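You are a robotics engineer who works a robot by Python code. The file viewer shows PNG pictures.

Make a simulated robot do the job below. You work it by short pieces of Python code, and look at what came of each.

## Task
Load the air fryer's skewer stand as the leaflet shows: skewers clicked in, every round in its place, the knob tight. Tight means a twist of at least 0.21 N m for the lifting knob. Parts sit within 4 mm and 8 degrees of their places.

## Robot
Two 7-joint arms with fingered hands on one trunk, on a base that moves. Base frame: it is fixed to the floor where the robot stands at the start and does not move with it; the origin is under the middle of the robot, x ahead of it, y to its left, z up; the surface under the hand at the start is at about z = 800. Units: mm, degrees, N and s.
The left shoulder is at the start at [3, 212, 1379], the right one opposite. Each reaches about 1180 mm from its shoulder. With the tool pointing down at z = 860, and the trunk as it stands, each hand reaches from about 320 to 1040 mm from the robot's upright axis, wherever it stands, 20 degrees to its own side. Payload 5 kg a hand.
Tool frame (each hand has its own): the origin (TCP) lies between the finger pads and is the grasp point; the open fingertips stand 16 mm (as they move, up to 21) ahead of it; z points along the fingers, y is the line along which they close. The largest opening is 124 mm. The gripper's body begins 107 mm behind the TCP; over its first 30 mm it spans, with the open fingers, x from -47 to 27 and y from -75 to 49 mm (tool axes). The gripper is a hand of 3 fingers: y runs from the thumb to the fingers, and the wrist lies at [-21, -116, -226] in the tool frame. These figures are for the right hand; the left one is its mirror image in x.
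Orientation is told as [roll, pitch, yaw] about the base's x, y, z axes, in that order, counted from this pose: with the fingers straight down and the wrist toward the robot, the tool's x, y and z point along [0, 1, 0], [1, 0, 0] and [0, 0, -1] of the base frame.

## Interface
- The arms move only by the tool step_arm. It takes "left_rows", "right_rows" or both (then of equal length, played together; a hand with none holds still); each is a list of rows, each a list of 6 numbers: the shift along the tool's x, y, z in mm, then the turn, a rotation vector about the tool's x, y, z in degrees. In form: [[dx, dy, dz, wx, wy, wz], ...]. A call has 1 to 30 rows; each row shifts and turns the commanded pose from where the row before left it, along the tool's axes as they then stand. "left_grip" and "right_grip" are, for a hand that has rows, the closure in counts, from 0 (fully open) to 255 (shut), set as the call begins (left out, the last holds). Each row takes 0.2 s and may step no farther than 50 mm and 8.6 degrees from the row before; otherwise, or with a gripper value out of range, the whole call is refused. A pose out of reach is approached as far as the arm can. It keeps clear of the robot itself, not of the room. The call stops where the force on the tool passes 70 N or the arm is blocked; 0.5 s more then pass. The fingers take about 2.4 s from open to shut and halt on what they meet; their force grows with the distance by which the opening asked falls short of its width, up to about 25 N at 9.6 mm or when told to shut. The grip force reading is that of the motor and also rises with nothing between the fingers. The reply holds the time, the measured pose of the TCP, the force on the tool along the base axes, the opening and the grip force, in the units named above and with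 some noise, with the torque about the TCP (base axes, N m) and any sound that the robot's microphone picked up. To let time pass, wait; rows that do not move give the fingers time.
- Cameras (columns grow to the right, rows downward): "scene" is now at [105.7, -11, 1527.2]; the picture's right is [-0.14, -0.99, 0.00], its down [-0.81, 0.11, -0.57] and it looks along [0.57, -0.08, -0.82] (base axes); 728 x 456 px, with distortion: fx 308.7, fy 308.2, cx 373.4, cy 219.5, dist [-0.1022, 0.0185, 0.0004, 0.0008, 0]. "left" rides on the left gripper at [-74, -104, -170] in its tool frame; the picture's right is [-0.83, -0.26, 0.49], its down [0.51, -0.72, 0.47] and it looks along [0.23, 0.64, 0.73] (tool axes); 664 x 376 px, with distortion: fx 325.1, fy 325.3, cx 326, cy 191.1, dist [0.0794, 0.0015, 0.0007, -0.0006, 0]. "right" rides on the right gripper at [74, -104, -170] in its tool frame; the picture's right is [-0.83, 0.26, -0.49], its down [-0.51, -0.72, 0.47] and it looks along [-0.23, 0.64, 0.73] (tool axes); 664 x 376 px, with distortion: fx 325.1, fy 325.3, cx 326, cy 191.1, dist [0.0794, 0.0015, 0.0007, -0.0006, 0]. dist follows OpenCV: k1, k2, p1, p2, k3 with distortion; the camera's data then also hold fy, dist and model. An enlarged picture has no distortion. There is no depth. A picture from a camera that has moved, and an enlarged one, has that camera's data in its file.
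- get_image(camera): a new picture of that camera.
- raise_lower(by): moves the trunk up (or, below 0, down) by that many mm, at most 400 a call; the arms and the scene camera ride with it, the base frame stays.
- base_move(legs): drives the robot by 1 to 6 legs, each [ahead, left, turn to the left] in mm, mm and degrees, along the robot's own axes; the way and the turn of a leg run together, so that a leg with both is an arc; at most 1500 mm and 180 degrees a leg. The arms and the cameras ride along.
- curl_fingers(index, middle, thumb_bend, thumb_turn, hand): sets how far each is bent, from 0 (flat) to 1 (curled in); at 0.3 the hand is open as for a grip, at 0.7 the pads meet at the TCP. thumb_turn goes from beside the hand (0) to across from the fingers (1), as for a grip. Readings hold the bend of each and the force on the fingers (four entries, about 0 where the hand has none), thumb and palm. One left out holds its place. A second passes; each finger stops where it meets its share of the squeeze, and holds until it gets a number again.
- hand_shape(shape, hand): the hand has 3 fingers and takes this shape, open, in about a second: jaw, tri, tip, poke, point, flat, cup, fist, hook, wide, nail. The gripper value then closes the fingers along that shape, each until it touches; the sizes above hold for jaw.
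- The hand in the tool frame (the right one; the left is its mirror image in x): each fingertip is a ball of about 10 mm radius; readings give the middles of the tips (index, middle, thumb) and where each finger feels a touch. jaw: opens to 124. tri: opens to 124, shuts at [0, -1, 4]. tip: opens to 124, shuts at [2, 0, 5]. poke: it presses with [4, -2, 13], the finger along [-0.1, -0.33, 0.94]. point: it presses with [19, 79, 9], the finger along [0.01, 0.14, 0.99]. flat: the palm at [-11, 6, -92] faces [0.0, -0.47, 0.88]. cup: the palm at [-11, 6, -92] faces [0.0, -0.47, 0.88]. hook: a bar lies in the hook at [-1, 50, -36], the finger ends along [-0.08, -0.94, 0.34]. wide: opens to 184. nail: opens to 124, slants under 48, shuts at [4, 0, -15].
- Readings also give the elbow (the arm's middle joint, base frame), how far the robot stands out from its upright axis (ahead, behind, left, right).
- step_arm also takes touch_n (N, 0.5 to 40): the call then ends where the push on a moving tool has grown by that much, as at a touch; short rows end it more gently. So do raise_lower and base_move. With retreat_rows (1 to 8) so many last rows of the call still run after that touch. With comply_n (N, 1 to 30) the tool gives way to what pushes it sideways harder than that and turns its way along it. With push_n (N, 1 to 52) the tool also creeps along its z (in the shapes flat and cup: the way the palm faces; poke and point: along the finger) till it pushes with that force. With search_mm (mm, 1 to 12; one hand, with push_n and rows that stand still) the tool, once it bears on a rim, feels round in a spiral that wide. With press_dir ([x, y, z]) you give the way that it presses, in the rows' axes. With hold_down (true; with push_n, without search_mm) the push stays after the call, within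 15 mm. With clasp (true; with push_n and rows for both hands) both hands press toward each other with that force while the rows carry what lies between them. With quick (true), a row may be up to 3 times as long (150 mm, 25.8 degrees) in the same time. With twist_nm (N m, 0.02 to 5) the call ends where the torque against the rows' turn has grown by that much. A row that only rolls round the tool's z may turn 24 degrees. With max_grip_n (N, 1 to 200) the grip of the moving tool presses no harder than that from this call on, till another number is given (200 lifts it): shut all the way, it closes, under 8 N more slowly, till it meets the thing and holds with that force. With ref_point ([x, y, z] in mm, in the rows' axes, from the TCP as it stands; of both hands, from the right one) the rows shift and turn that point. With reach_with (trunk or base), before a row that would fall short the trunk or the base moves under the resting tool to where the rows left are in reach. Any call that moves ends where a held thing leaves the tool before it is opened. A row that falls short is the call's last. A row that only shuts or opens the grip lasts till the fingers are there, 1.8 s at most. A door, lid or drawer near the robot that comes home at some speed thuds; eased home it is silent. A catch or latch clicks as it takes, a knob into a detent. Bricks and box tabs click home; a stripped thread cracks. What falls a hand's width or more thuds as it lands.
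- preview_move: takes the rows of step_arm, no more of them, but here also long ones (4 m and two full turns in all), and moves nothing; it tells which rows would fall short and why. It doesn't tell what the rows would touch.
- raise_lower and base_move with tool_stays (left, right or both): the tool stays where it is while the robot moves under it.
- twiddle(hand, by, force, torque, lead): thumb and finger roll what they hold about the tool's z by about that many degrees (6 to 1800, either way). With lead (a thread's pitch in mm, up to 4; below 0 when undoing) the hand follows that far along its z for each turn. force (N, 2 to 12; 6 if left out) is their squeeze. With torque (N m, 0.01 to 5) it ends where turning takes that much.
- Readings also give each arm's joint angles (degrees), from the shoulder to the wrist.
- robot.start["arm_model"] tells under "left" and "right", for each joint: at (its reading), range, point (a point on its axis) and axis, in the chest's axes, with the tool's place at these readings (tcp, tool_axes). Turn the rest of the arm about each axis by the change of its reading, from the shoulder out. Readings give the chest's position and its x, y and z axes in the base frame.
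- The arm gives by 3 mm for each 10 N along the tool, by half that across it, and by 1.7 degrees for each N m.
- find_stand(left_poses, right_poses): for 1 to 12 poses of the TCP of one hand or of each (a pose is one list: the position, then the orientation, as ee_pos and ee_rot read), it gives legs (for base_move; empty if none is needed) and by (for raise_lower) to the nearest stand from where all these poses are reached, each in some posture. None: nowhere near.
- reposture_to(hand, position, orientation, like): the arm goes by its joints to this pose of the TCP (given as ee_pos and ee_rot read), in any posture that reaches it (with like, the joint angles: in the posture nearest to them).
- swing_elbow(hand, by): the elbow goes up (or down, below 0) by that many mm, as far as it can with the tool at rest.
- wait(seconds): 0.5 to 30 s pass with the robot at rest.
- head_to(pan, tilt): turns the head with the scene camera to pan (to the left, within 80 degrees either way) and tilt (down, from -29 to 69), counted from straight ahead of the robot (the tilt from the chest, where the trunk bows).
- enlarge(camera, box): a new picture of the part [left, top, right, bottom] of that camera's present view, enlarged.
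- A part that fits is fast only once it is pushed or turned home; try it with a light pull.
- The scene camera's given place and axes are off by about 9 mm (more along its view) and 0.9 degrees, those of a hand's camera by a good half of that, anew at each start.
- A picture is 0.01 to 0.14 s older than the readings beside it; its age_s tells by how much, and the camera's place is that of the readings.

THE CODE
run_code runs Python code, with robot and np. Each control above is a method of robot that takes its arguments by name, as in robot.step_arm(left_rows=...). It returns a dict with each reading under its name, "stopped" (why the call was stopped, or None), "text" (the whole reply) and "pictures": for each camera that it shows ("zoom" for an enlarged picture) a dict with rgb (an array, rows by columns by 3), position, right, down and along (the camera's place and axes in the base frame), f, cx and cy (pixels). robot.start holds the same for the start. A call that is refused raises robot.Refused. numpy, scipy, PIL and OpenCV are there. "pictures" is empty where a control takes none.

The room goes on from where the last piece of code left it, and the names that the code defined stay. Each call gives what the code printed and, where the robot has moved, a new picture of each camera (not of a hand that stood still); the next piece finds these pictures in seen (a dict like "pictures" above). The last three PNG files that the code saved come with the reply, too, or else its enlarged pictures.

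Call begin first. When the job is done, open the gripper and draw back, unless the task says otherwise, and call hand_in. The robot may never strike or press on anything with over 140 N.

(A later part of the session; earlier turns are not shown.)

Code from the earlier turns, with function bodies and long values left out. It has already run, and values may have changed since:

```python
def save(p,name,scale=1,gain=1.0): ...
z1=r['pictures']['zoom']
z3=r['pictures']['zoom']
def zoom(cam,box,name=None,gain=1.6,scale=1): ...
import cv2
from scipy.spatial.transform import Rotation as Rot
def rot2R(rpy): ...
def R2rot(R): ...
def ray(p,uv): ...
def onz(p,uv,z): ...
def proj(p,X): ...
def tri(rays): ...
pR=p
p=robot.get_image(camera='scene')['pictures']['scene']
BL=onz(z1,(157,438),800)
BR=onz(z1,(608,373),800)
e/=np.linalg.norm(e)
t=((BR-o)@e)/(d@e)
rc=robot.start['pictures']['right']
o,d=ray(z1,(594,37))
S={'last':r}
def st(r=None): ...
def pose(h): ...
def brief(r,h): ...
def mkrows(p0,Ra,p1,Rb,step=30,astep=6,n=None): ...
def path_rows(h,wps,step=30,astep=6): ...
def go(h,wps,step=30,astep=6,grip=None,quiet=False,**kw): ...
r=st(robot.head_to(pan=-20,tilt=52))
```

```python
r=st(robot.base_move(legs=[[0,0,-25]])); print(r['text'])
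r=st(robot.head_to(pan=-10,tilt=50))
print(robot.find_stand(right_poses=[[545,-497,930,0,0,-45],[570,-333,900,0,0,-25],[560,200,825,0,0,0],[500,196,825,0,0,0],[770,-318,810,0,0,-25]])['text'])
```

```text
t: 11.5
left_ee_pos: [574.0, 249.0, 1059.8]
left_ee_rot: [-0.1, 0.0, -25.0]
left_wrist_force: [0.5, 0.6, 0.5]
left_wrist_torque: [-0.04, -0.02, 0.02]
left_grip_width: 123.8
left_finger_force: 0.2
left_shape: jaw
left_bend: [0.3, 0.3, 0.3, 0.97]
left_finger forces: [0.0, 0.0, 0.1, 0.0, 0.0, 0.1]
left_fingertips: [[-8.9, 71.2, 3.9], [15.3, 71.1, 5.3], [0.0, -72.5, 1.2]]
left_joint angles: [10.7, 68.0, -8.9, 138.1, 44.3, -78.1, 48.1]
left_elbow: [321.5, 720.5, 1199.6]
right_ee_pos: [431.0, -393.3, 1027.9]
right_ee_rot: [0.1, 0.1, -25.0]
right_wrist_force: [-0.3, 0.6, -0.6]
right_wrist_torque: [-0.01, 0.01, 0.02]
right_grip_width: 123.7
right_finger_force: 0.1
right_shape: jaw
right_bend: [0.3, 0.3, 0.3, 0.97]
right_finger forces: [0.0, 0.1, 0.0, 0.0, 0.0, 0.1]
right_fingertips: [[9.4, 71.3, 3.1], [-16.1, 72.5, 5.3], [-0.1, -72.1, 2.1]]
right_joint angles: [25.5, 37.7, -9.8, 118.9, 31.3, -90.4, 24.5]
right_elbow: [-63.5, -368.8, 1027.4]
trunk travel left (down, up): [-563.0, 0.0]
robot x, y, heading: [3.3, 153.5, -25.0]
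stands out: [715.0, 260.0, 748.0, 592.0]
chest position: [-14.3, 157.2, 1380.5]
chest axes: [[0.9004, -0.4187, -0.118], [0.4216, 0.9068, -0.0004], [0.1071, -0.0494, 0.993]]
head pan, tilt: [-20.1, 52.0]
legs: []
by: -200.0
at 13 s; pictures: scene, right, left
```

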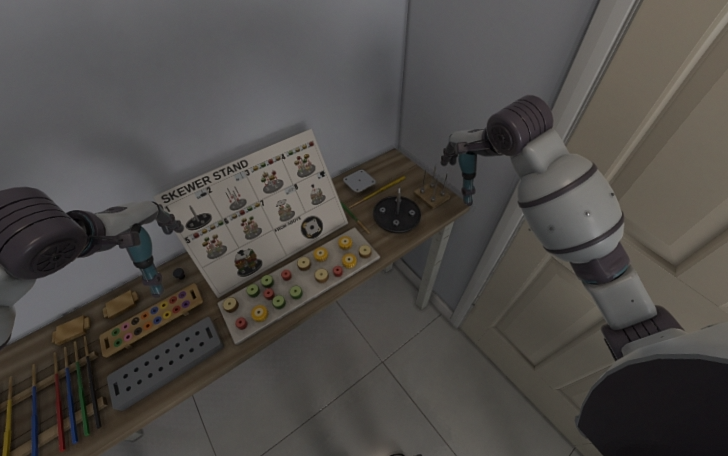

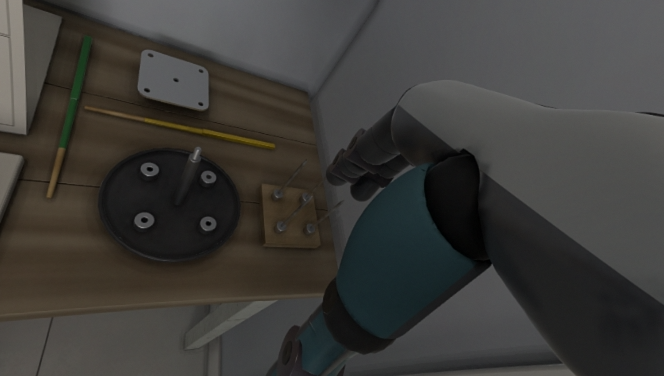

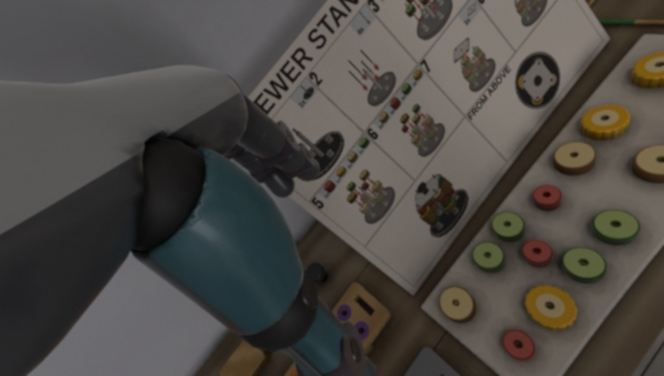

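```python
import pickle
V=[]
def snap(cam,box=None,name=None,gain=2.0,scale=1,tag=''):
    r=robot.enlarge(camera=cam,box=[int(round(b)) for b in box]) if box is not None else robot.get_image(camera=cam)
    p=dict(r['pictures']['zoom' if box is not None else cam]); p['cam']=cam;p['tag']=tag
    l=st()
    if cam!='scene':
        p['ee_pos']=np.array(l[cam+'_ee_pos']);p['ee_R']=rot2R(l[cam+'_ee_rot'])
    p['id']=len(V);V.append(p)
    if name: save(p,name,gain=gain,scale=scale)
    return p
p=snap('right',[90,135,250,270],'a.png',scale=1.5); print(p['id'],p['rgb'].shape,p['position'],p['f'])
p=snap('right',[245,150,360,260],'b.png',scale=1.5)
p=snap('right',[120,40,230,120],'c.png',scale=1.5)
print(r['text'][:50]); print(robot.enlarge(camera='right',box=[120,40,230,120]).keys())
```

```text
0 (377, 664, 3) [ 367.  -283.7 1198.4] 915.0
t: 12.7
left_ee_pos: [574.2, 247.5, 1060.2]
left_e
dict_keys(['stopped', 'text', '4.77 times; it has an f, cx and cy of its own', 'pictures'])
at 13 s; pictures: a.png, b.png, c.png
```

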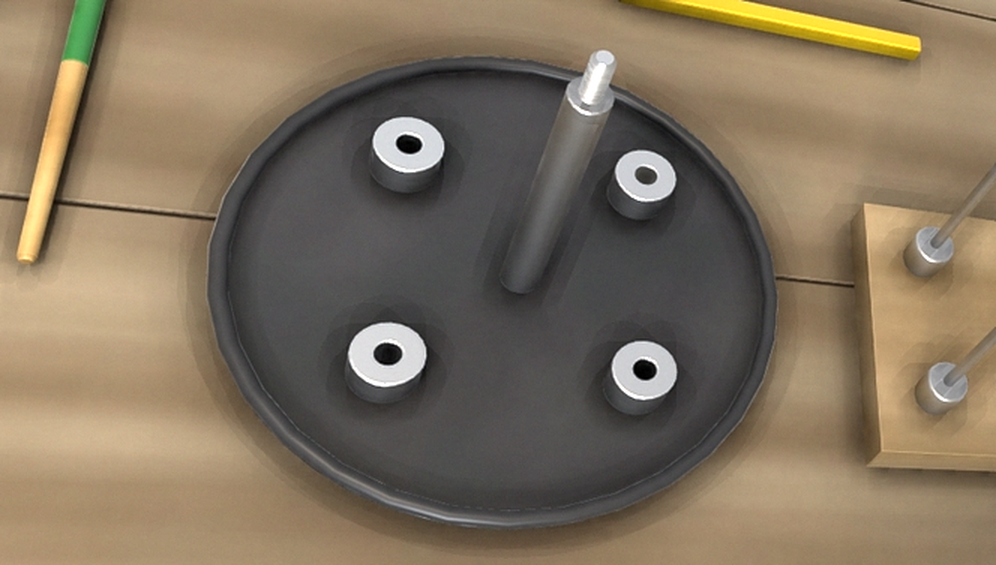

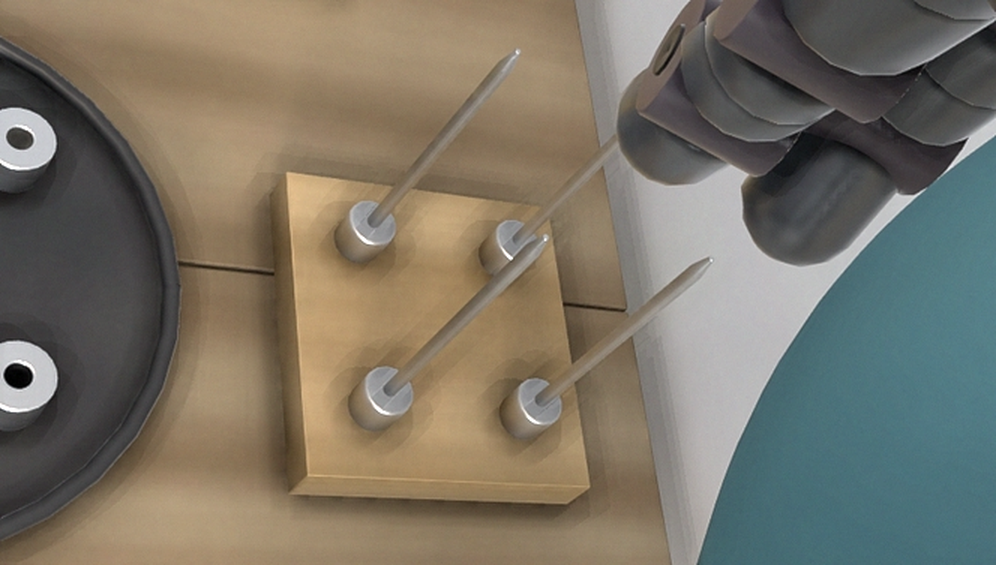

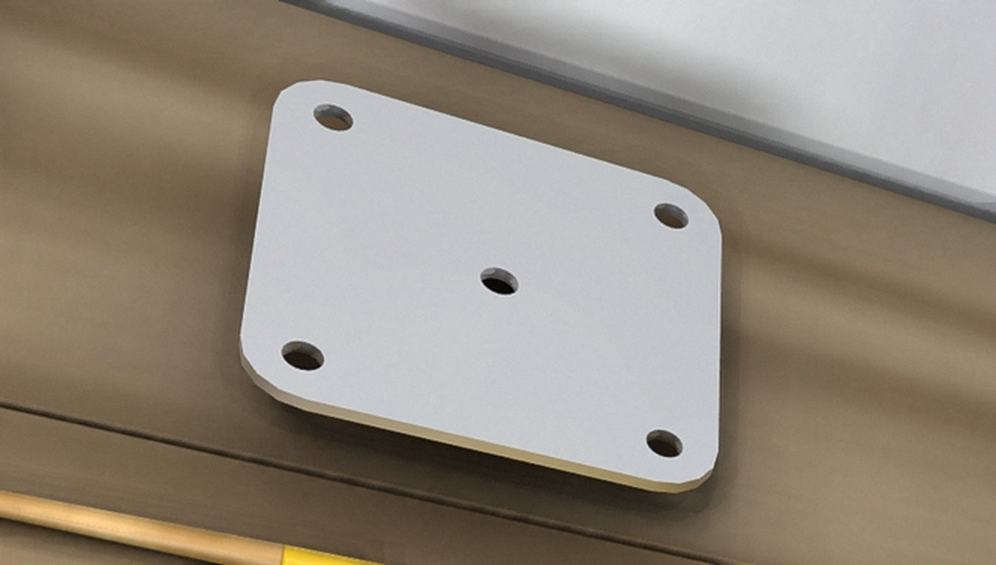

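```python
cal=[([500,-380,1000],[0,0,-25]),([560,-400,1010],[0,0,-50]),([520,-420,1020],[0,0,-75]),([600,-380,1040],[0,0,-20]),([580,-400,1000],[0,15,-30]),([480,-400,980],[0,-20,-30])]
for c in cal:
    print(c,robot.preview_move(right_rows=path_rows('right',[c],step=100,astep=20))['text'])
for c in [([545,-497,930],[0,0,-45]),([560,200,830],[0,0,0]),([500,196,830],[0,0,0]),([500,196,830],[0,0,25]),([770,-318,830],[0,0,-25]),([570,-333,850],[0,0,-25])]:
    print(c,robot.preview_move(right_rows=path_rows('right',[c],step=100,astep=20))['text'])
```

```text
([500, -380, 1000], [0, 0, -25]) every row is in reach
right fingertips at the last pose, as now bent (base frame): [[569.0, -402.0, 996.0], [560.0, -425.0, 995.0], [436.0, -350.0, 998.0]]
([560, -400, 1010], [0, 0, -50]) every row is in reach
right fingertips at the last pose, as now bent (base frame): [[614.0, -448.0, 1006.0], [595.0, -465.0, 1005.0], [515.0, -345.0, 1008.0]]
([520, -420, 1020], [0, 0, -75]) every row is in reach
right fingertips at the last pose, as now bent (base frame): [[548.0, -486.0, 1016.0], [525.0, -494.0, 1015.0], [503.0, -350.0, 1018.0]]
([600, -380, 1040], [0, 0, -20]) every row is in reach
right fingertips at the last pose, as now bent (base frame): [[671.0, -395.0, 1036.0], [664.0, -419.0, 1035.0], [534.0, -355.0, 1038.0]]
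([580, -400, 1000], [0, 15, -30]) every row is in reach
right fingertips at the last pose, as now bent (base frame): [[644.0, -426.0, 977.0], [632.0, -448.0, 976.0], [521.0, -365.0, 1016.0]]
([480, -400, 980], [0, -20, -30]) every row is in reach
right fingertips at the last pose, as now bent (base frame): [[545.0, -426.0, 1000.0], [533.0, -448.0, 1000.0], [423.0, -366.0, 953.0]]
([545, -497, 930], [0, 0, -45]) every row is in reach
right fingertips at the last pose, as now bent (base frame): [[603.0, -541.0, 926.0], [586.0, -559.0, 925.0], [495.0, -446.0, 928.0]]
([560, 200, 830], [0, 0, 0]) every row is in reach
right fingertips at the last pose, as now bent (base frame): [[632.0, 209.0, 825.0], [633.0, 184.0, 824.0], [489.0, 200.0, 827.0]]
([500, 196, 830], [0, 0, 0]) every row is in reach
right fingertips at the last pose, as now bent (base frame): [[572.0, 205.0, 825.0], [573.0, 180.0, 824.0], [429.0, 196.0, 827.0]]
([500, 196, 830], [0, 0, 25]) every row is in reach
right fingertips at the last pose, as now bent (base frame): [[561.0, 234.0, 825.0], [573.0, 212.0, 824.0], [435.0, 166.0, 827.0]]
([770, -318, 830], [0, 0, -25]) every row is in reach
right fingertips at the last pose, as now bent (base frame): [[839.0, -340.0, 825.0], [830.0, -363.0, 824.0], [706.0, -287.0, 828.0]]
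([570, -333, 850], [0, 0, -25]) every row is in reach
right fingertips at the last pose, as now bent (base frame): [[639.0, -355.0, 846.0], [630.0, -378.0, 845.0], [506.0, -303.0, 848.0]]
at 13 s; pictures: scene
```

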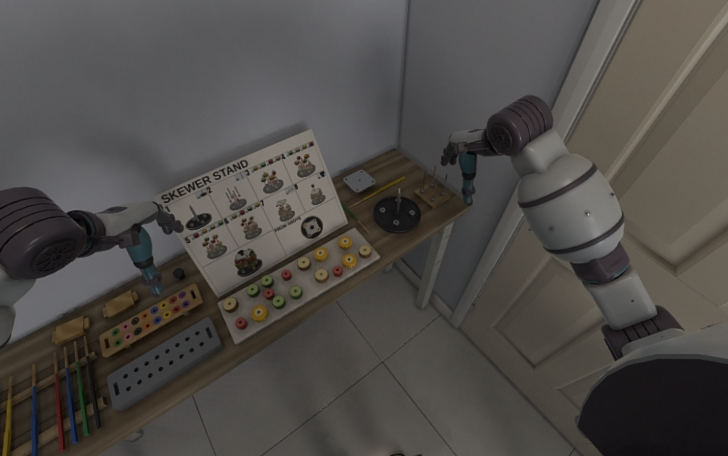

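```python
from scipy.optimize import least_squares
from scipy import ndimage as ndi
CAL={'right':np.zeros(6),'left':np.zeros(6),'scene':np.zeros(6)}
def corr(p,c=None):
    c=CAL[p['cam']] if c is None else c
    Rc=np.stack([p['right'],p['down'],p['along']],1)
    q=dict(p); q['position']=np.array(p['position'])+Rc@c[:3]
    Rn=Rc@Rot.from_rotvec(np.radians(c[3:])).as_matrix()
    q['right'],q['down'],q['along']=Rn.T
    return q
def rectify(p,C,half,res=8,ax=((0,-1,0),(-1,0,0))):
    n=int(2*half*res); g=(np.arange(n)-(n-1)/2)/res
    U,W=np.meshgrid(g,g); P=np.array(C,float)+U[...,None]*np.array(ax[0],float)+W[...,None]*np.array(ax[1],float)
    uv=fproj(p,P.reshape(-1,3)).reshape(n,n,2).astype(np.float32)
    return cv2.remap(p['rgb'],uv[...,0],uv[...,1],cv2.INTER_CUBIC)
def fproj(p,X):
    X=np.atleast_2d(X)-np.array(p['position'])
    z=X@np.array(p['along']);x=X@np.array(p['right'])/z;y=X@np.array(p['down'])/z
    if p.get('dist') is not None:
        k1,k2,p1,p2,k3=p['dist'];r2=x*x+y*y;s=1+k1*r2+k2*r2*r2+k3*r2**3
        x,y=x*s+2*p1*x*y+p2*(r2+2*x*x),y*s+p1*(r2+2*y*y)+2*p2*x*y
    return np.stack([x*p['f']+p['cx'],y*p.get('fy',p['f'])+p['cy']],1)
def samp(img,uv):
    return ndi.map_coordinates(img,[uv[:,1],uv[:,0]],order=1,mode='nearest')
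def find_circle(p,C,rad,search=6,sign=-1,ax=((1,0,0),(0,1,0)),tol=1.2,chan=None):
    # p corrected picture; sign -1: bright inside; +1: dark inside; 0: any
    img=p['rgb'].astype(float); img=img.mean(2) if chan is None else chan(img)
    img=ndi.gaussian_filter(img,0.8)
    a,b=np.array(ax[0],float),np.array(ax[1],float);C=np.array(C,float)
    th=np.linspace(0,2*np.pi,72,endpoint=False);D=np.cos(th)[:,None]*a+np.sin(th)[:,None]*b
    f=(lambda g:np.abs(g)) if sign==0 else (lambda g:sign*g)
    g=np.arange(-search,search+.01,0.5);off=np.array([i*a+j*b for i in g for j in g])
    P=C+off[:,None,:]
    sc=f(samp(img,fproj(p,(P+D*(rad+.6)).reshape(-1,3)))-samp(img,fproj(p,(P+D*(rad-.6)).reshape(-1,3)))).reshape(len(off),-1)
    sc=np.sign(sc)*np.sqrt(np.abs(sc))
    C=C+off[sc.mean(1).argmax()]
    for it in range(2):
        rs=np.arange(rad-tol,rad+tol+.001,0.05)
        I=samp(img,fproj(p,(C+D[:,None,:]*rs[None,:,None]).reshape(-1,3))).reshape(len(th),-1)
        G=f(ndi.gaussian_filter1d(I,3,axis=1,order=1,mode='nearest'))
        k=G.argmax(1);w=G.max(1);ok=(w>0.3*np.median(w))&(k>0)&(k<len(rs)-1)
        xy=np.stack([np.cos(th),np.sin(th)],1)[ok]*rs[k[ok]][:,None]
        s=least_squares(lambda q:np.hypot(xy[:,0]-q[0],xy[:,1]-q[1])-q[2],[0,0,rad],loss='cauchy',f_scale=0.12)
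        C=C+s.x[0]*a+s.x[1]*b;rad=s.x[2]
    inl=(np.abs(s.fun)<0.25).sum()/len(th)
    return C,rad,inl
F={'sBL':[600,-296,826],'sBR':[603,-361,826],'sFL':[536,-299,826],'sFR':[539,-364,826]}
for k,uv in zip(F,[(408,144),(645,176),(387,354),(644,370)]):
    X,e=tri([ray(V[0],np.array(uv)/1.5),ray(z3,{'sBL':(230,256),'sBR':(316,243),'sFL':(260,325),'sFR':(343,312)}[k])])
    print(k,X,e); 
    X=onz(V[0],np.array(uv)/1.5,830); F[k]=X
    print(find_circle(V[0],X,9),find_circle(V[0],X,3,sign=1,search=2,tol=.8))
for k,uv in zip(['pBL','pBR','pFL','pFR','pC'],[(333,117),(671,216),(302,356),(664,443),(499,281)]):
    X,e=tri([ray(V[2],np.array(uv)/1.5),ray(rc,{'pBL':(262,191),'pBR':(303,212),'pFL':(244,229),'pFR':(289,251),'pC':(275,221)}[k])])
    print(k,X,e);F[k]=X
    print(find_circle(V[2],X,4,sign=1,search=4))
```

```text
sBL [ 588.13 -288.58  842.23] [0.9718847774270881, 0.9718847774269113]
(array([ 597.04, -288.69,  830.  ]), np.float64(8.902267426105336), np.float64(0.9583333333333334)) (array([ 597.04, -288.69,  830.  ]), np.float64(3.152223011843286), np.float64(0.9861111111111112))
sBR [ 580.59 -347.35  857.62] [1.3069254895594842, 1.3069254895595168]
(array([ 599.9 , -352.43,  830.  ]), np.float64(8.906857425402034), np.float64(0.9722222222222222)) (array([ 599.95, -352.44,  830.  ]), np.float64(3.17391763832769), np.float64(0.9583333333333334))
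sFL [ 525.69 -292.04  843.23] [1.2435771699358231, 1.2435771699356393]
(array([ 533.07, -291.98,  830.  ]), np.float64(8.885613594675448), np.float64(1.0)) (array([ 533.08, -291.98,  830.  ]), np.float64(3.2042852615550124), np.float64(1.0))
sFR [ 528.74 -353.76  842.65] [1.3691838876487104, 1.3691838876486317]
(array([ 536.05, -355.74,  830.  ]), np.float64(8.867050014356517), np.float64(0.9583333333333334)) (array([ 536.08, -355.76,  830.  ]), np.float64(3.149640969857418), np.float64(1.0))
pBL [ 774.53 -268.85  833.61] [0.3262193060186364, 0.32621930601868776]
(array([ 774.74, -269.15,  833.61]), np.float64(3.4193563913015237), np.float64(1.0))
pBR [ 780.76 -333.2   830.13] [0.19015323629695333, 0.19015323629686462]
(array([ 780.79, -332.98,  830.13]), np.float64(3.4322487358906133), np.float64(1.0))
pFL [ 713.15 -271.7   831.25] [0.17914554825242754, 0.17914554825238477]
(array([ 713.44, -271.94,  831.25]), np.float64(3.434128504042135), np.float64(1.0))
pFR [ 716.18 -335.59  830.68] [0.20264235610152828, 0.20264235610141954]
(array([ 716.26, -335.81,  830.68]), np.float64(3.4200372680248505), np.float64(1.0))
pC [ 742.63 -301.94  834.72] [0.3119141930842845, 0.3119141930842089]
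(array([ 742.95, -302.25,  834.72]), np.float64(3.372994544948867), np.float64(1.0))
at 13 s; pictures: none, as the robot has not moved
```

```python
def zoom_at(cam,X,half,name=None,gain=2.0,scale=1,full=None):
    full=full or snap(cam)
    X=np.atleast_2d(X); P=np.concatenate([X+d for d in half*np.vstack([np.eye(3),-np.eye(3)])])
    uv=fproj(corr(full),P); H,W=full['rgb'].shape[:2]
    box=[max(0,uv[:,0].min()),max(0,uv[:,1].min()),min(W,uv[:,0].max()),min(H,uv[:,1].max())]
    if box[2]-box[0]<8 or box[3]-box[1]<8: return None
    return snap(cam,box,name,gain,scale)
def inside(p,X,m=6):
    uv=fproj(p,X);H,W=p['rgb'].shape[:2]
    return bool(((uv[:,0]>m)&(uv[:,0]<W-m)&(uv[:,1]>m)&(uv[:,1]<H-m)).all())
OBS=[]
RAD={k:(8.9 if k[0]=='s' else 3.42) for k in F}
def observe(cam,keys,search=8,verbose=True):
    full=snap(cam);out={}
    for k in keys:
        if not inside(corr(full),F[k]): continue
        z=zoom_at(cam,F[k],RAD[k]+search+4,full=full)
        if z is None: continue
        q=corr(z)
        try: C,rad,inl=find_circle(q,F[k],RAD[k],search=search,sign=-1 if k[0]=='s' else 1)
        except Exception as e: continue
        if inl>0.75 and abs(rad/RAD[k]-1)<0.1:
            OBS.append((k,z,fproj(q,C)[0]));out[k]=C
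            if verbose: print('  ',k,C,round(rad,2),round(inl,2))
    return out
observe('right',list(F))
for c in cal[:3]:
    r=go('right',[c]); observe('right',list(F))
    if r['stopped'] or r['right_elbow'][1]<-450: break
```

```text
sBL [ 596.93 -288.8   830.  ] 8.85 0.99
   sBR [ 599.85 -352.6   830.  ] 8.82 0.93
   sFL [ 533.04 -292.07  830.  ] 8.84 1.0
   sFR [ 536.08 -355.87  830.  ] 8.81 1.0
   pBL [ 774.67 -269.23  833.61] 3.47 0.88
   pBR [ 780.77 -333.09  830.13] 3.51 0.85
   pFL [ 713.43 -272.02  831.25] 3.49 0.96
   pFR [ 716.25 -335.89  830.68] 3.48 0.99
   pC [ 742.89 -302.33  834.72] 3.45 0.86
t=13.7 stop=None pos=[501.7, -379.3, 999.1] rot=[0.0, 0.2, -25.1] F=[0.3, 0.2, 0.4] T=[-0.01, 0.02, 0.01] w=123.8 ff=0.1 elbow=[-4.1, -353.9, 1019.3]
   extra {"right joints allow a turn about the tool's z of": [120.0, -210.0]}
   sBL [ 597.3 -288.5  830. ] 8.81 1.0
   sBR [ 600.34 -352.    830.  ] 8.78 0.82
   sFL [ 533.59 -291.86  830.  ] 8.8 1.0
   sFR [ 536.82 -355.41  830.  ] 8.78 1.0
   pBL [ 774.73 -268.61  833.61] 3.46 0.85
   pBR [ 780.56 -332.39  830.13] 3.5 0.85
   pFL [ 713.38 -271.59  831.25] 3.48 0.94
   pFR [ 716.31 -335.25  830.68] 3.48 0.94
   pC [ 743.31 -301.58  834.72] 3.44 0.82
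t=15.0 stop=None pos=[559.8, -401.4, 1010.7] rot=[0.1, 0.1, -49.7] F=[0.7, -0.8, 0.0] T=[-0.03, 0.0, 0.02] w=123.8 ff=0.0 elbow=[78.4, -318.6, 1021.3]
   extra {"right joints allow a turn about the tool's z of": [40.0, -220.0]}
   sBL [ 603.63 -291.79  830.  ] 8.84 1.0
   sBR [ 606.78 -355.67  830.  ] 8.84 1.0
   sFR [ 542.88 -358.82  830.  ] 8.8 1.0
   pFL [ 720.52 -275.06  831.25] 3.5 0.9
   pFR [ 723.43 -339.12  830.68] 3.5 0.89
t=16.5 stop=None pos=[519.0, -417.8, 1021.7] rot=[0.0, -0.3, -75.3] F=[-0.4, -0.3, 0.3] T=[-0.04, -0.04, 0.0] w=123.8 ff=0.1 elbow=[93.2, -299.5, 1016.2]
   extra {"right joints allow a turn about the tool's z of": [10.0, -250.0]}
   sBR [ 607.94 -357.48  830.  ] 8.84 0.85
   sFR [ 543.94 -360.78  830.  ] 8.82 1.0
at 16 s; pictures: scene, right, 074_zoom.png, 077_zoom.png, 078_zoom.png
```

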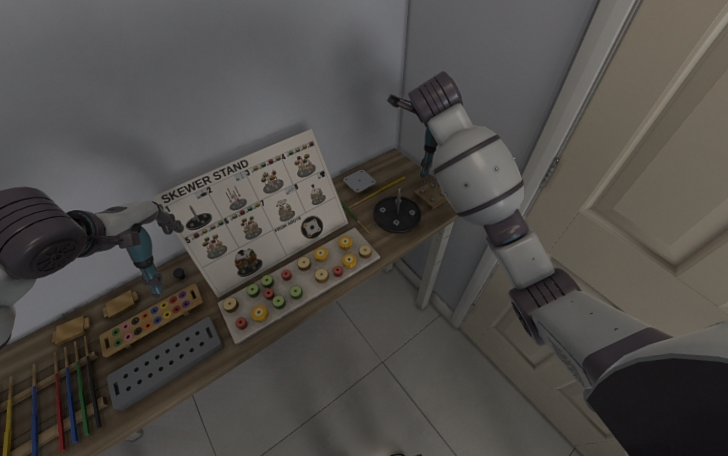

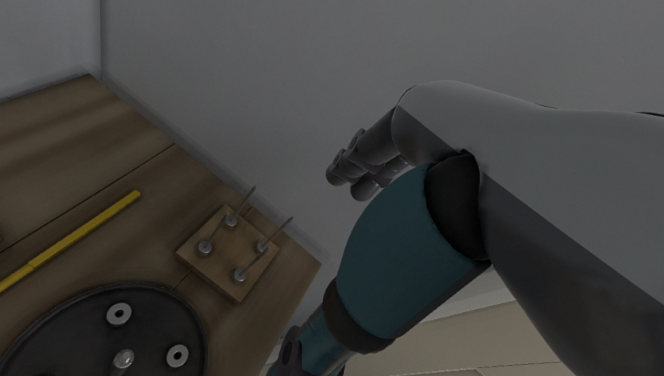

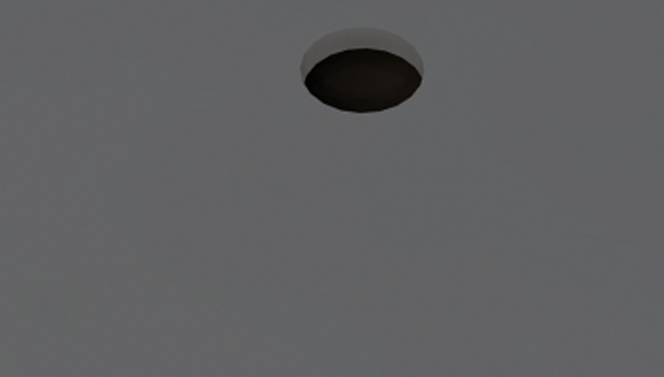

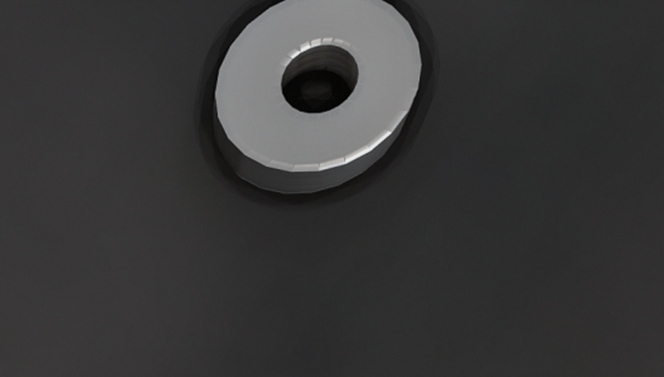

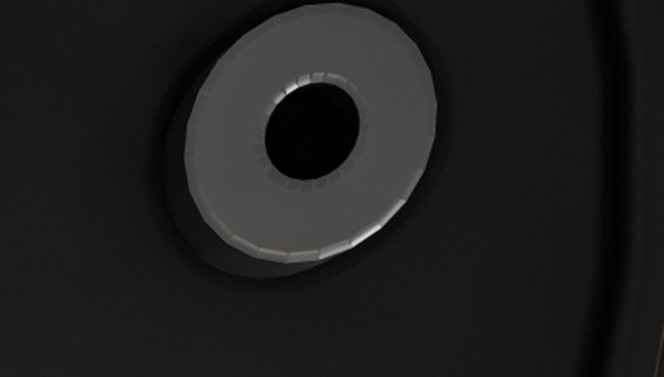

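```python
def bundle(cams=('right',),obs=None,verbose=True):
    obs=OBS if obs is None else obs
    obs=[o for o in obs if o[1]['cam'] in cams]
    keys=sorted({o[0] for o in obs})
    x0=np.concatenate([CAL[c] for c in cams]+[F[k] for k in keys]);nc=6*len(cams)
    def res(x,prior=True):
        out=[]
        for k,p,uv in obs:
            i=cams.index(p['cam']);q=corr(p,x[6*i:6*i+6]);X=x[nc+3*keys.index(k):][:3]
            out.append((fproj(q,X)[0]-uv)/p['f']*np.linalg.norm(X-q['position']))
        out=np.concatenate(out)
        if prior: out=np.concatenate([out]+[x[6*i:6*i+6]/np.array([5,5,5,.5,.5,.5])*0.3 for i in range(len(cams))]+[(x[nc:]-x0[nc:])*0.001])
        return out
    s=least_squares(res,x0,loss='soft_l1',f_scale=0.5)
    for i,c in enumerate(cams): CAL[c]=s.x[6*i:6*i+6]
    for i,k in enumerate(keys): F[k]=s.x[nc+3*i:nc+3*i+3]
    rr=res(s.x,False).reshape(-1,2)
    cov=np.linalg.inv(s.jac.T@s.jac)*0.3**2
    if verbose:
        print(CAL,'sd',np.sqrt(np.diag(cov))[:nc]);
        for k in keys: print(k,F[k])
        print('rms',np.sqrt((rr**2).mean()))
        g={}
        for o,e in zip(obs,rr): g.setdefault((o[1]['cam'],tuple(o[1]['position'])),[]).append(e)
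        for k,v in g.items(): print(k[0],np.array(k[1]),len(v),np.mean(v,0),np.std(v,0))
for c in cal[3:]:
    r=go('right',[c]); observe('right',list(F),search=10,verbose=False)
    if r['stopped'] or r['right_elbow'][1]<-450: break
bundle()
snap('right',name='a.png');
```

```text
t=18.9 stop=None pos=[601.2, -380.7, 1037.5] rot=[0.1, 0.2, -19.8] F=[-0.5, -0.4, 0.2] T=[0.02, 0.04, 0.0] w=123.8 ff=0.0 elbow=[96.4, -343.1, 1053.9]
   extra {"right joints allow a turn about the tool's z of": [120.0, -190.0]}
t=20.0 stop=None pos=[580.7, -400.6, 1000.8] rot=[0.0, 14.9, -30.1] F=[0.4, -1.2, 0.4] T=[-0.02, 0.0, -0.01] w=123.8 ff=0.0 elbow=[120.6, -337.1, 1062.2]
   extra {"right joints allow a turn about the tool's z of": [140.0, -120.0]}
t=21.8 stop=None pos=[478.6, -400.5, 980.0] rot=[-0.2, -20.1, -29.9] F=[0.2, -0.4, -0.1] T=[-0.01, -0.04, 0.01] w=123.8 ff=0.1 elbow=[-106.7, -321.9, 985.6]
   extra {"right joints allow a turn about the tool's z of": [140.0, -230.0]}
{'right': array([ 7.34,  1.46,  4.75, -0.54,  0.25, -0.11]), 'left': array([0., 0., 0., 0., 0., 0.]), 'scene': array([0., 0., 0., 0., 0., 0.])} sd [0.83 0.7  0.5  0.07 0.1  0.07]
pBL [ 782.08 -280.98  820.08]
pBR [ 785.98 -346.34  818.59]
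pC [ 751.43 -314.96  819.64]
pFL [ 716.76 -283.75  820.93]
pFR [ 719.73 -348.98  820.15]
sBL [ 597.48 -300.33  821.78]
sBR [ 600.61 -365.21  821.28]
sFL [ 532.15 -303.16  823.38]
sFR [ 535.18 -367.88  822.98]
rms 0.587987382280639
right [ 367.  -283.7 1198.4] 9 [-0.2   0.02] [0.13 0.04]
right [ 438.8 -269.1 1170.9] 9 [0.52 0.05] [0.1  0.07]
right [ 549.5 -274.4 1182.5] 5 [-0.38  0.69] [0.22 0.26]
right [ 563.4 -298.8 1192.3] 2 [ 0.32 -3.26] [0.13 0.09]
right [ 527.9 -277.7 1208.9] 5 [ 0.1  -0.03] [0.61 0.2 ]
right [ 566.7 -308.6 1194.3] 7 [-0.22 -0.23] [0.19 0.19]
right [ 380.4 -258.3 1105. ] 9 [ 0.03 -0.02] [0.11 0.03]
at 22 s; pictures: scene, right, a.png
```

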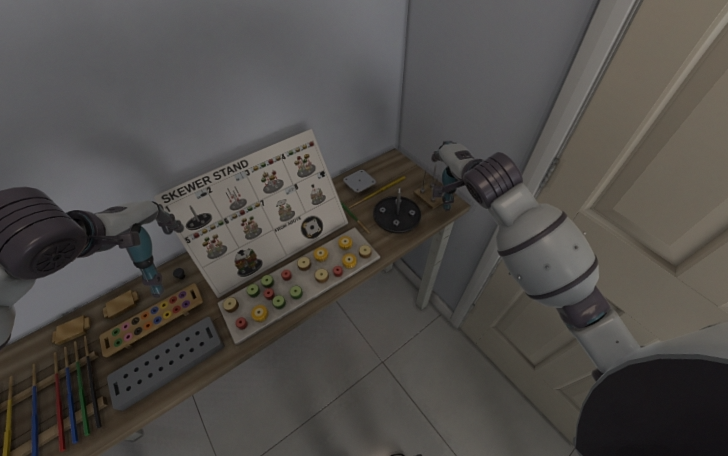

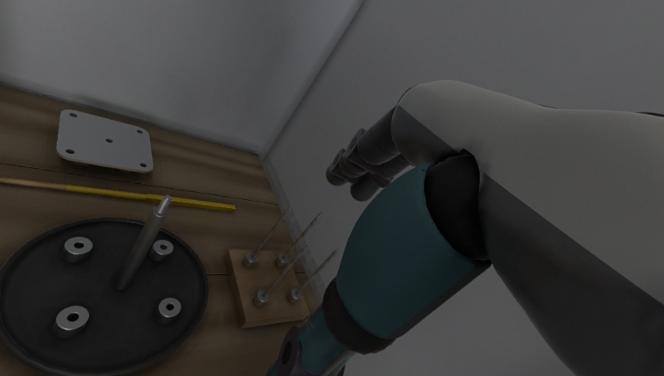

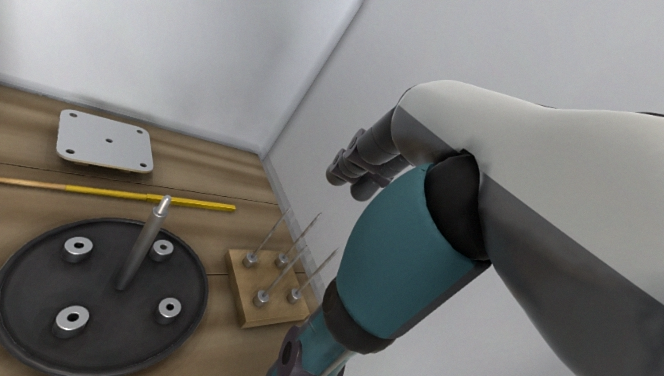

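```python
def rd(sec=0.5):
    return st(robot.wait(seconds=sec))
def tcp_from_pic(p):
    h=p['cam'];sg=1 if h=='right' else -1
    return np.stack([p['right'],p['down'],p['along']],1)
r=go('right',[([500,-400,1000],[0,-10,-45])])
for i in range(6):
    p=zoom_at('right',F['sBR'],20)
    C,rad,inl=find_circle(corr(p),F['sBR'],8.9,search=8)
    print(p['position'],p['along']*100,p['age_s'],C,inl)
    r=rd(0.5); print('   ',r['t'],r['right_ee_pos'],r['right_ee_rot'],r['chest position'],r['robot x, y, heading'],r['right_joint angles'])
save(p,'a.png')
```

```text
t=23.1 stop=None pos=[499.7, -399.6, 999.5] rot=[0.2, -9.9, -45.2] F=[0.0, -0.2, -0.1] T=[-0.01, 0.0, 0.02] w=123.8 ff=0.1 elbow=[-7.7, -302.1, 982.3]
   extra {"right joints allow a turn about the tool's z of": [110.0, -240.0]}
[ 459.5 -255.4 1152.1] [ 37.08 -69.87 -61.19] 0.075 [ 600.23 -366.35  821.28] 0.5972222222222222
    23.6 [499.8, -399.6, 999.7] [0.2, -10.0, -45.1] [-14.5, 157.3, 1381.3] [3.3, 153.4, -25.1] [26.6, 26.1, -14.5, 114.3, 3.0, -88.0, 38.2]
[ 459.5 -255.  1152. ] [ 37.15 -69.96 -61.04] 0.087 [ 601.15 -365.99  821.28] 0.5833333333333334
    24.1 [499.5, -399.6, 999.8] [0.3, -10.0, -45.1] [-14.9, 157.2, 1381.3] [3.3, 153.4, -25.1] [26.6, 26.1, -14.5, 114.3, 3.0, -87.9, 38.2]
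[ 458.  -253.6 1151.8] [ 37.33 -69.95 -60.94] 0.1 [ 600.65 -364.49  821.28] 0.5833333333333334
    24.6 [499.4, -399.7, 999.8] [0.3, -10.0, -45.1] [-15.0, 157.2, 1381.3] [3.3, 153.4, -25.1] [26.6, 26.1, -14.5, 114.3, 3.0, -87.9, 38.2]
[ 457.9 -253.7 1151.8] [ 37.32 -69.95 -60.94] 0.079 [ 600.61 -364.61  821.28] 0.5833333333333334
    25.1 [499.4, -399.7, 999.8] [0.3, -10.0, -45.1] [-15.0, 157.2, 1381.3] [3.3, 153.4, -25.1] [26.6, 26.1, -14.5, 114.3, 3.0, -87.9, 38.2]
[ 457.9 -253.7 1151.8] [ 37.32 -69.95 -60.94] 0.091 [ 600.62 -364.61  821.28] 0.5972222222222222
    25.6 [499.4, -399.7, 999.8] [0.3, -10.0, -45.1] [-15.0, 157.2, 1381.3] [3.3, 153.4, -25.1] [26.6, 26.1, -14.5, 114.3, 3.0, -87.9, 38.2]
[ 457.9 -253.6 1151.8] [ 37.33 -69.95 -60.94] 0.103 [ 600.59 -364.51  821.28] 0.5833333333333334
    26.1 [499.4, -399.7, 999.8] [0.3, -10.0, -45.1] [-15.0, 157.2, 1381.3] [3.3, 153.4, -25.1] [26.6, 26.1, -14.5, 114.3, 3.0, -87.9, 38.2]
at 26 s; pictures: scene, right, a.png
```

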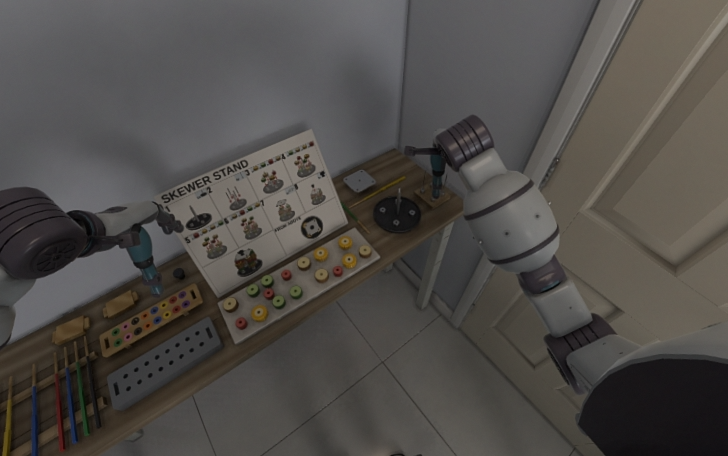

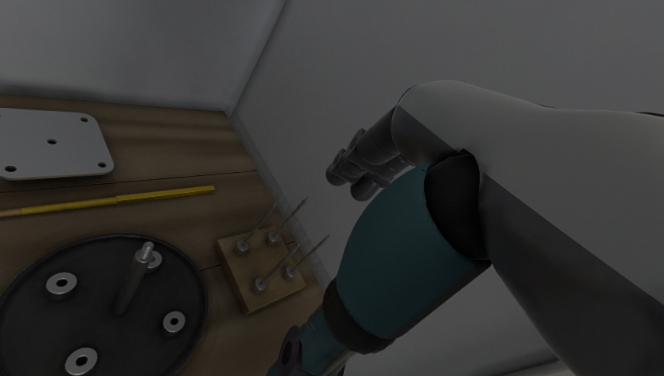

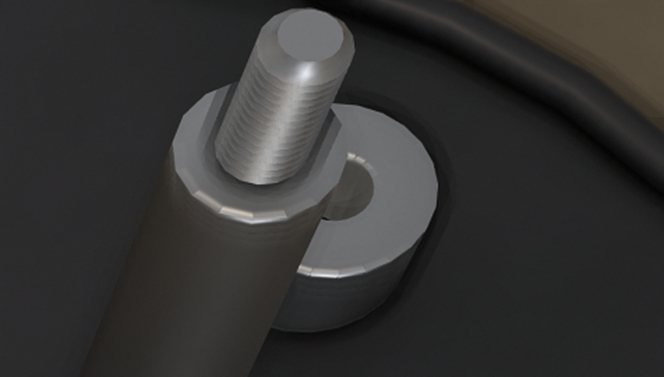

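```python
OBS.clear()
for k in F: RAD[k]=9.0 if k[0]=='s' else 3.5
observe('right',list(F),search=5,verbose=False)
cal2=[([500,-440,1020],[0,0,-70]),([540,-420,1010],[0,0,-50]),([580,-400,1000],[0,15,-30]),([600,-380,1040],[0,0,-10]),([560,-330,1000],[0,0,15]),([480,-400,980],[0,-20,-30]),([520,-400,1000],[-15,0,-25]),([431,-393,1028],[0,0,-25])]
for c in cal2:
    r=go('right',[c],quiet=True); rd(2); o=observe('right',list(F),search=5,verbose=False); print(r['right_elbow'],list(o))
    if r['stopped'] or r['right_elbow'][1]<-450: break
bundle()
snap('right',name='a.png');
```

```text
[72.7, -296.4, 1004.1] ['sBR', 'sFR']
[72.9, -304.7, 1011.0] ['sBL', 'sBR', 'sFR', 'pFR']
[134.1, -316.8, 1051.8] ['sBL', 'sBR', 'sFL', 'sFR', 'pFL', 'pFR']
[105.3, -326.0, 1040.5] ['sBL', 'sBR', 'pBL', 'pFL', 'pFR']
[60.6, -332.2, 1023.9] ['sBL', 'sBR', 'sFL', 'sFR', 'pBL', 'pBR', 'pFL', 'pFR', 'pC']
[-71.2, -228.1, 939.6] ['sBL', 'sBR', 'sFL', 'sFR', 'pBL', 'pBR', 'pFL', 'pFR', 'pC']
[54.4, -281.2, 987.8] ['sBL', 'sFL', 'sFR', 'pBL', 'pBR', 'pFL', 'pFR']
[-7.2, -274.3, 964.1] ['sBL', 'sBR', 'sFL', 'sFR', 'pBL', 'pBR', 'pFL', 'pFR', 'pC']
{'right': array([ 2.49, -0.3 ,  0.32, -0.25,  0.5 , -0.29]), 'left': array([0., 0., 0., 0., 0., 0.]), 'scene': array([0., 0., 0., 0., 0., 0.])} sd [0.59 0.8  0.44 0.07 0.07 0.06]
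pBL [ 781.44 -276.    825.7 ]
pBR [ 786.71 -340.9   823.8 ]
pC [ 752.8  -309.72  823.89]
pFL [ 718.07 -278.49  824.88]
pFR [ 721.35 -343.72  824.28]
sBL [ 599.57 -295.35  824.25]
sBR [ 602.27 -360.2   824.98]
sFL [ 534.33 -298.11  825.36]
sFR [ 537.5  -363.17  825.14]
rms 0.656910146168115
right [ 457.9 -253.6 1151.8] 6 [0.59 0.14] [0.24 0.27]
right [ 533.1 -316.  1191.3] 2 [-0.14 -0.85] [0.22 0.06]
right [ 530.3 -295.1 1180.7] 4 [-1.24  1.39] [0.27 0.56]
right [ 567.3 -304.9 1191.6] 6 [ 1.02 -0.07] [0.3  0.21]
right [ 507.8 -290.9 1213. ] 5 [-0.61 -1.48] [0.21 0.56]
right [ 442.  -285.4 1171.8] 9 [0.21 0.22] [0.17 0.21]
right [ 382.1 -257.9 1105.8] 9 [ 0.12 -0.23] [0.2 0.1]
right [ 475.5 -251.6 1146.1] 7 [-0.27  0.03] [0.26 0.61]
right [ 368.1 -282.4 1199.9] 9 [-0.27  0.2 ] [0.21 0.12]
at 54 s; pictures: scene, right, a.png
```

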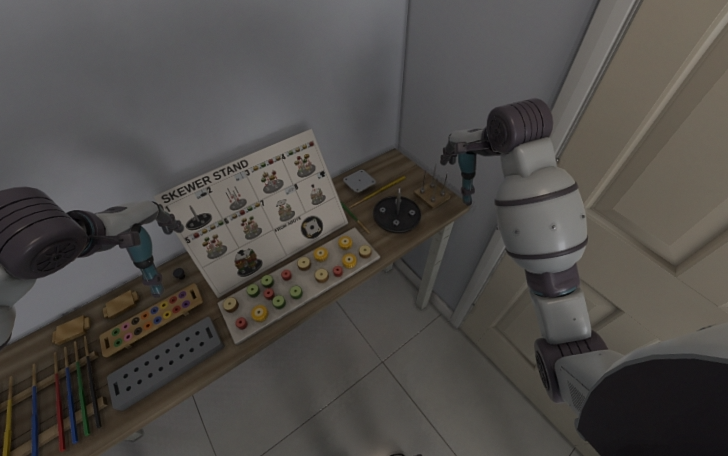

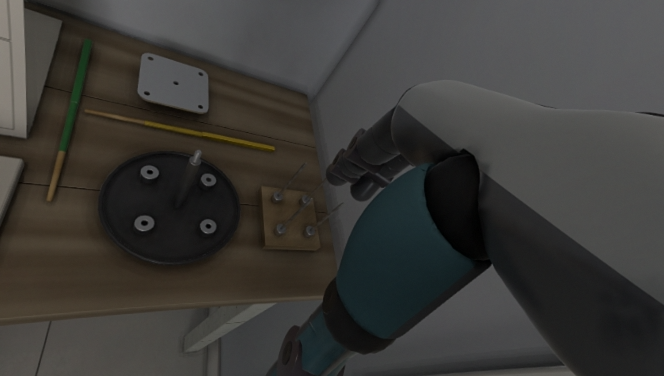

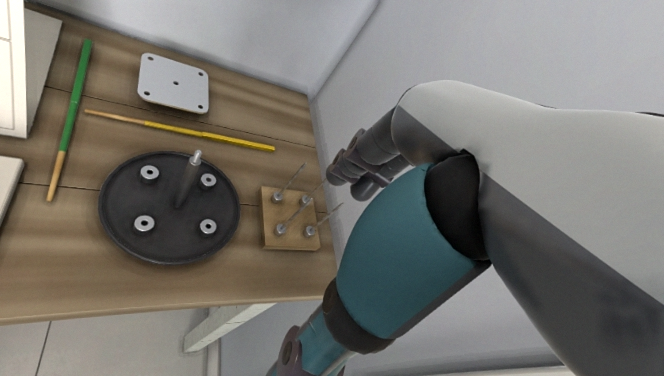

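```python
def grip(h,g,n=1,**kw):
    r=st(robot.step_arm(**{h+'_rows':[[0]*6]*n,h+'_grip':int(g)},**kw)); return r
def fing(r,h): print('  t',r['t'],r[h+'_shape'],'w',r[h+'_grip_width'],'ff',r[h+'_finger_force'],r[h+'_finger forces'],'tips',r[h+'_fingertips'],'bend',r[h+'_bend'],{k:v for k,v in r.items() if k not in robot.start})
ims=[]
for sh in ['jaw','tri','tip']:
    r=st(robot.hand_shape(shape=sh,hand='right'));fing(r,'right')
    for g in [130,200,235,255]:
        r=grip('right',g,3);fing(r,'right')
        if g==235: ims.append(snap('right',[220,130,440,340],sh+'.png',gain=2.2,scale=1.3))
```

```text
t 55.3 jaw w 123.8 ff 0.0 [0.0, 0.0, 0.0, 0.1, 0.1, 0.0] tips [[9.4, 71.3, 3.1], [-16.1, 72.5, 5.3], [-0.1, -72.1, 2.1]] bend [0.3, 0.3, 0.3, 0.97] {}
  t 57.5 jaw w 60.4 ff 0.1 [0.0, 0.1, 0.1, 0.0, 0.1, 0.0] tips [[8.2, 39.1, 5.6], [-15.1, 39.5, 5.4], [-0.1, -40.6, 3.1]] bend [0.51, 0.51, 0.5, 1.0] {'left_mean force': [0.16, -0.07, 0.01], 'right_mean force': [-0.09, 0.14, 0.05], "right joints allow a turn about the tool's z of": [120.0, -220.0]}
  t 59.3 jaw w 27.9 ff 0.1 [0.0, 0.1, 0.1, 0.1, 0.0, 0.0] tips [[7.9, 22.4, 4.0], [-16.7, 22.8, 5.1], [-0.1, -24.3, 3.0]] bend [0.61, 0.61, 0.61, 1.0] {'left_mean force': [-0.02, 0.04, -0.17], 'right_mean force': [0.05, -0.04, -0.1], "right joints allow a turn about the tool's z of": [120.0, -220.0]}
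  t 60.8 jaw w 9.7 ff 0.0 [0.0, 0.0, 0.1, 0.1, 0.0, 0.0] tips [[8.2, 15.1, 4.4], [-16.2, 13.3, 5.0], [-0.2, -16.3, 3.4]] bend [0.66, 0.67, 0.66, 1.0] {'left_mean force': [-0.02, -0.05, 0.02], 'right_mean force': [-0.07, -0.13, -0.28], "right joints allow a turn about the tool's z of": [120.0, -220.0]}
  t 62.3 jaw w 0.0 ff 25.6 [0.0, 0.0, 0.0, 0.1, 0.1, 0.1] tips [[11.0, 4.0, 4.6], [-15.2, 2.7, 2.9], [0.5, -6.5, 2.4]] bend [0.71, 0.72, 0.72, 1.0] {'left_mean force': [0.21, 0.07, 0.14], 'right_mean force': [0.15, 0.18, 0.17], "right joints allow a turn about the tool's z of": [120.0, -220.0]}
  t 63.2 tri w 117.5 ff 0.1 [0.0, 0.0, 0.1, 0.0, 0.0, 0.0] tips [[11.2, 65.1, 5.8], [-13.3, 69.0, 5.9], [1.2, -66.9, 5.0]] bend [0.33, 0.31, 0.33, 0.97] {}
  t 65.4 tri w 60.3 ff 0.1 [0.1, 0.0, 0.0, 0.0, 0.0, 0.0] tips [[12.7, 39.9, 4.4], [-11.8, 40.3, 5.1], [0.3, -40.1, 2.8]] bend [0.5, 0.51, 0.5, 1.0] {'left_mean force': [0.02, -0.22, 0.02], 'right_mean force': [-0.11, -0.12, -0.21], "right joints allow a turn about the tool's z of": [120.0, -220.0]}
  t 67.3 tri w 25.2 ff 0.1 [0.0, 0.0, 0.0, 0.1, 0.0, 0.0] tips [[12.0, 23.8, 5.5], [-11.6, 22.9, 5.1], [-0.7, -23.9, 4.3]] bend [0.61, 0.62, 0.62, 1.0] {'left_mean force': [-0.02, -0.06, -0.12], 'right_mean force': [0.19, 0.2, -0.08], "right joints allow a turn about the tool's z of": [120.0, -220.0]}
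  t 69.1 tri w 7.6 ff 0.0 [0.1, 0.0, 0.1, 0.1, 0.0, 0.0] tips [[12.4, 15.3, 5.0], [-12.7, 13.5, 5.6], [-0.5, -15.5, 3.8]] bend [0.66, 0.67, 0.68, 1.0] {'left_mean force': [0.04, 0.06, 0.03], 'right_mean force': [0.15, 0.13, 0.02], "right joints allow a turn about the tool's z of": [120.0, -220.0]}
  t 70.3 tri w 0.2 ff 24.8 [0.0, 0.0, 0.0, 0.0, 0.0, 0.1] tips [[12.7, 3.2, 3.7], [-13.1, 3.3, 3.5], [-0.7, -5.4, 1.5]] bend [0.71, 0.72, 0.71, 1.0] {'left_mean force': [0.05, -0.01, 0.03], 'right_mean force': [0.04, 0.18, -0.24], "right joints allow a turn about the tool's z of": [120.0, -220.0]}
  t 71.2 tip w 115.9 ff 0.1 [0.0, 0.1, 0.0, 0.0, 0.0, 0.1] tips [[2.1, 68.6, 3.9], [-13.0, -7.0, -52.3], [0.1, -66.2, 3.7]] bend [0.32, 0.92, 0.34, 0.98] {}
  t 73.6 tip w 60.6 ff 0.0 [0.1, 0.1, 0.1, 0.0, 0.0, 0.0] tips [[0.9, 40.3, 4.9], [-13.0, -3.4, -57.3], [-0.4, -41.6, 3.6]] bend [0.5, 0.93, 0.51, 1.0] {'left_mean force': [0.01, 0.04, -0.07], 'right_mean force': [0.04, 0.06, 0.08], "right joints allow a turn about the tool's z of": [120.0, -220.0]}
  t 75.6 tip w 27.2 ff 0.0 [0.0, 0.1, 0.0, 0.1, 0.1, 0.0] tips [[1.8, 24.0, 5.9], [-13.0, -3.4, -57.3], [-0.7, -23.9, 2.6]] bend [0.61, 0.93, 0.61, 1.0] {'left_mean force': [-0.21, 0.0, 0.28], 'right_mean force': [0.18, -0.16, -0.11], "right joints allow a turn about the tool's z of": [120.0, -220.0]}
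  t 77.3 tip w 8.0 ff 0.1 [0.1, 0.1, 0.0, 0.1, 0.0, 0.1] tips [[2.8, 13.9, 4.9], [-13.0, -3.4, -57.3], [-0.5, -16.1, 3.8]] bend [0.65, 0.93, 0.67, 1.0] {'left_mean force': [-0.02, 0.2, 0.2], 'right_mean force': [-0.11, 0.11, 0.12], "right joints allow a turn about the tool's z of": [120.0, -220.0]}
  t 78.6 tip w 0.0 ff 25.0 [0.1, 0.0, 0.1, 0.1, 0.0, 0.1] tips [[5.0, 7.0, 6.0], [-12.9, -4.0, -59.2], [-0.4, -8.9, 4.0]] bend [0.67, 0.95, 0.7, 1.0] {'left_mean force': [0.13, 0.17, 0.11], 'right_mean force': [0.02, 0.19, 0.01], "right joints allow a turn about the tool's z of": [120.0, -220.0]}
at 79 s; pictures: scene, right, jaw.png, tri.png, tip.png
```

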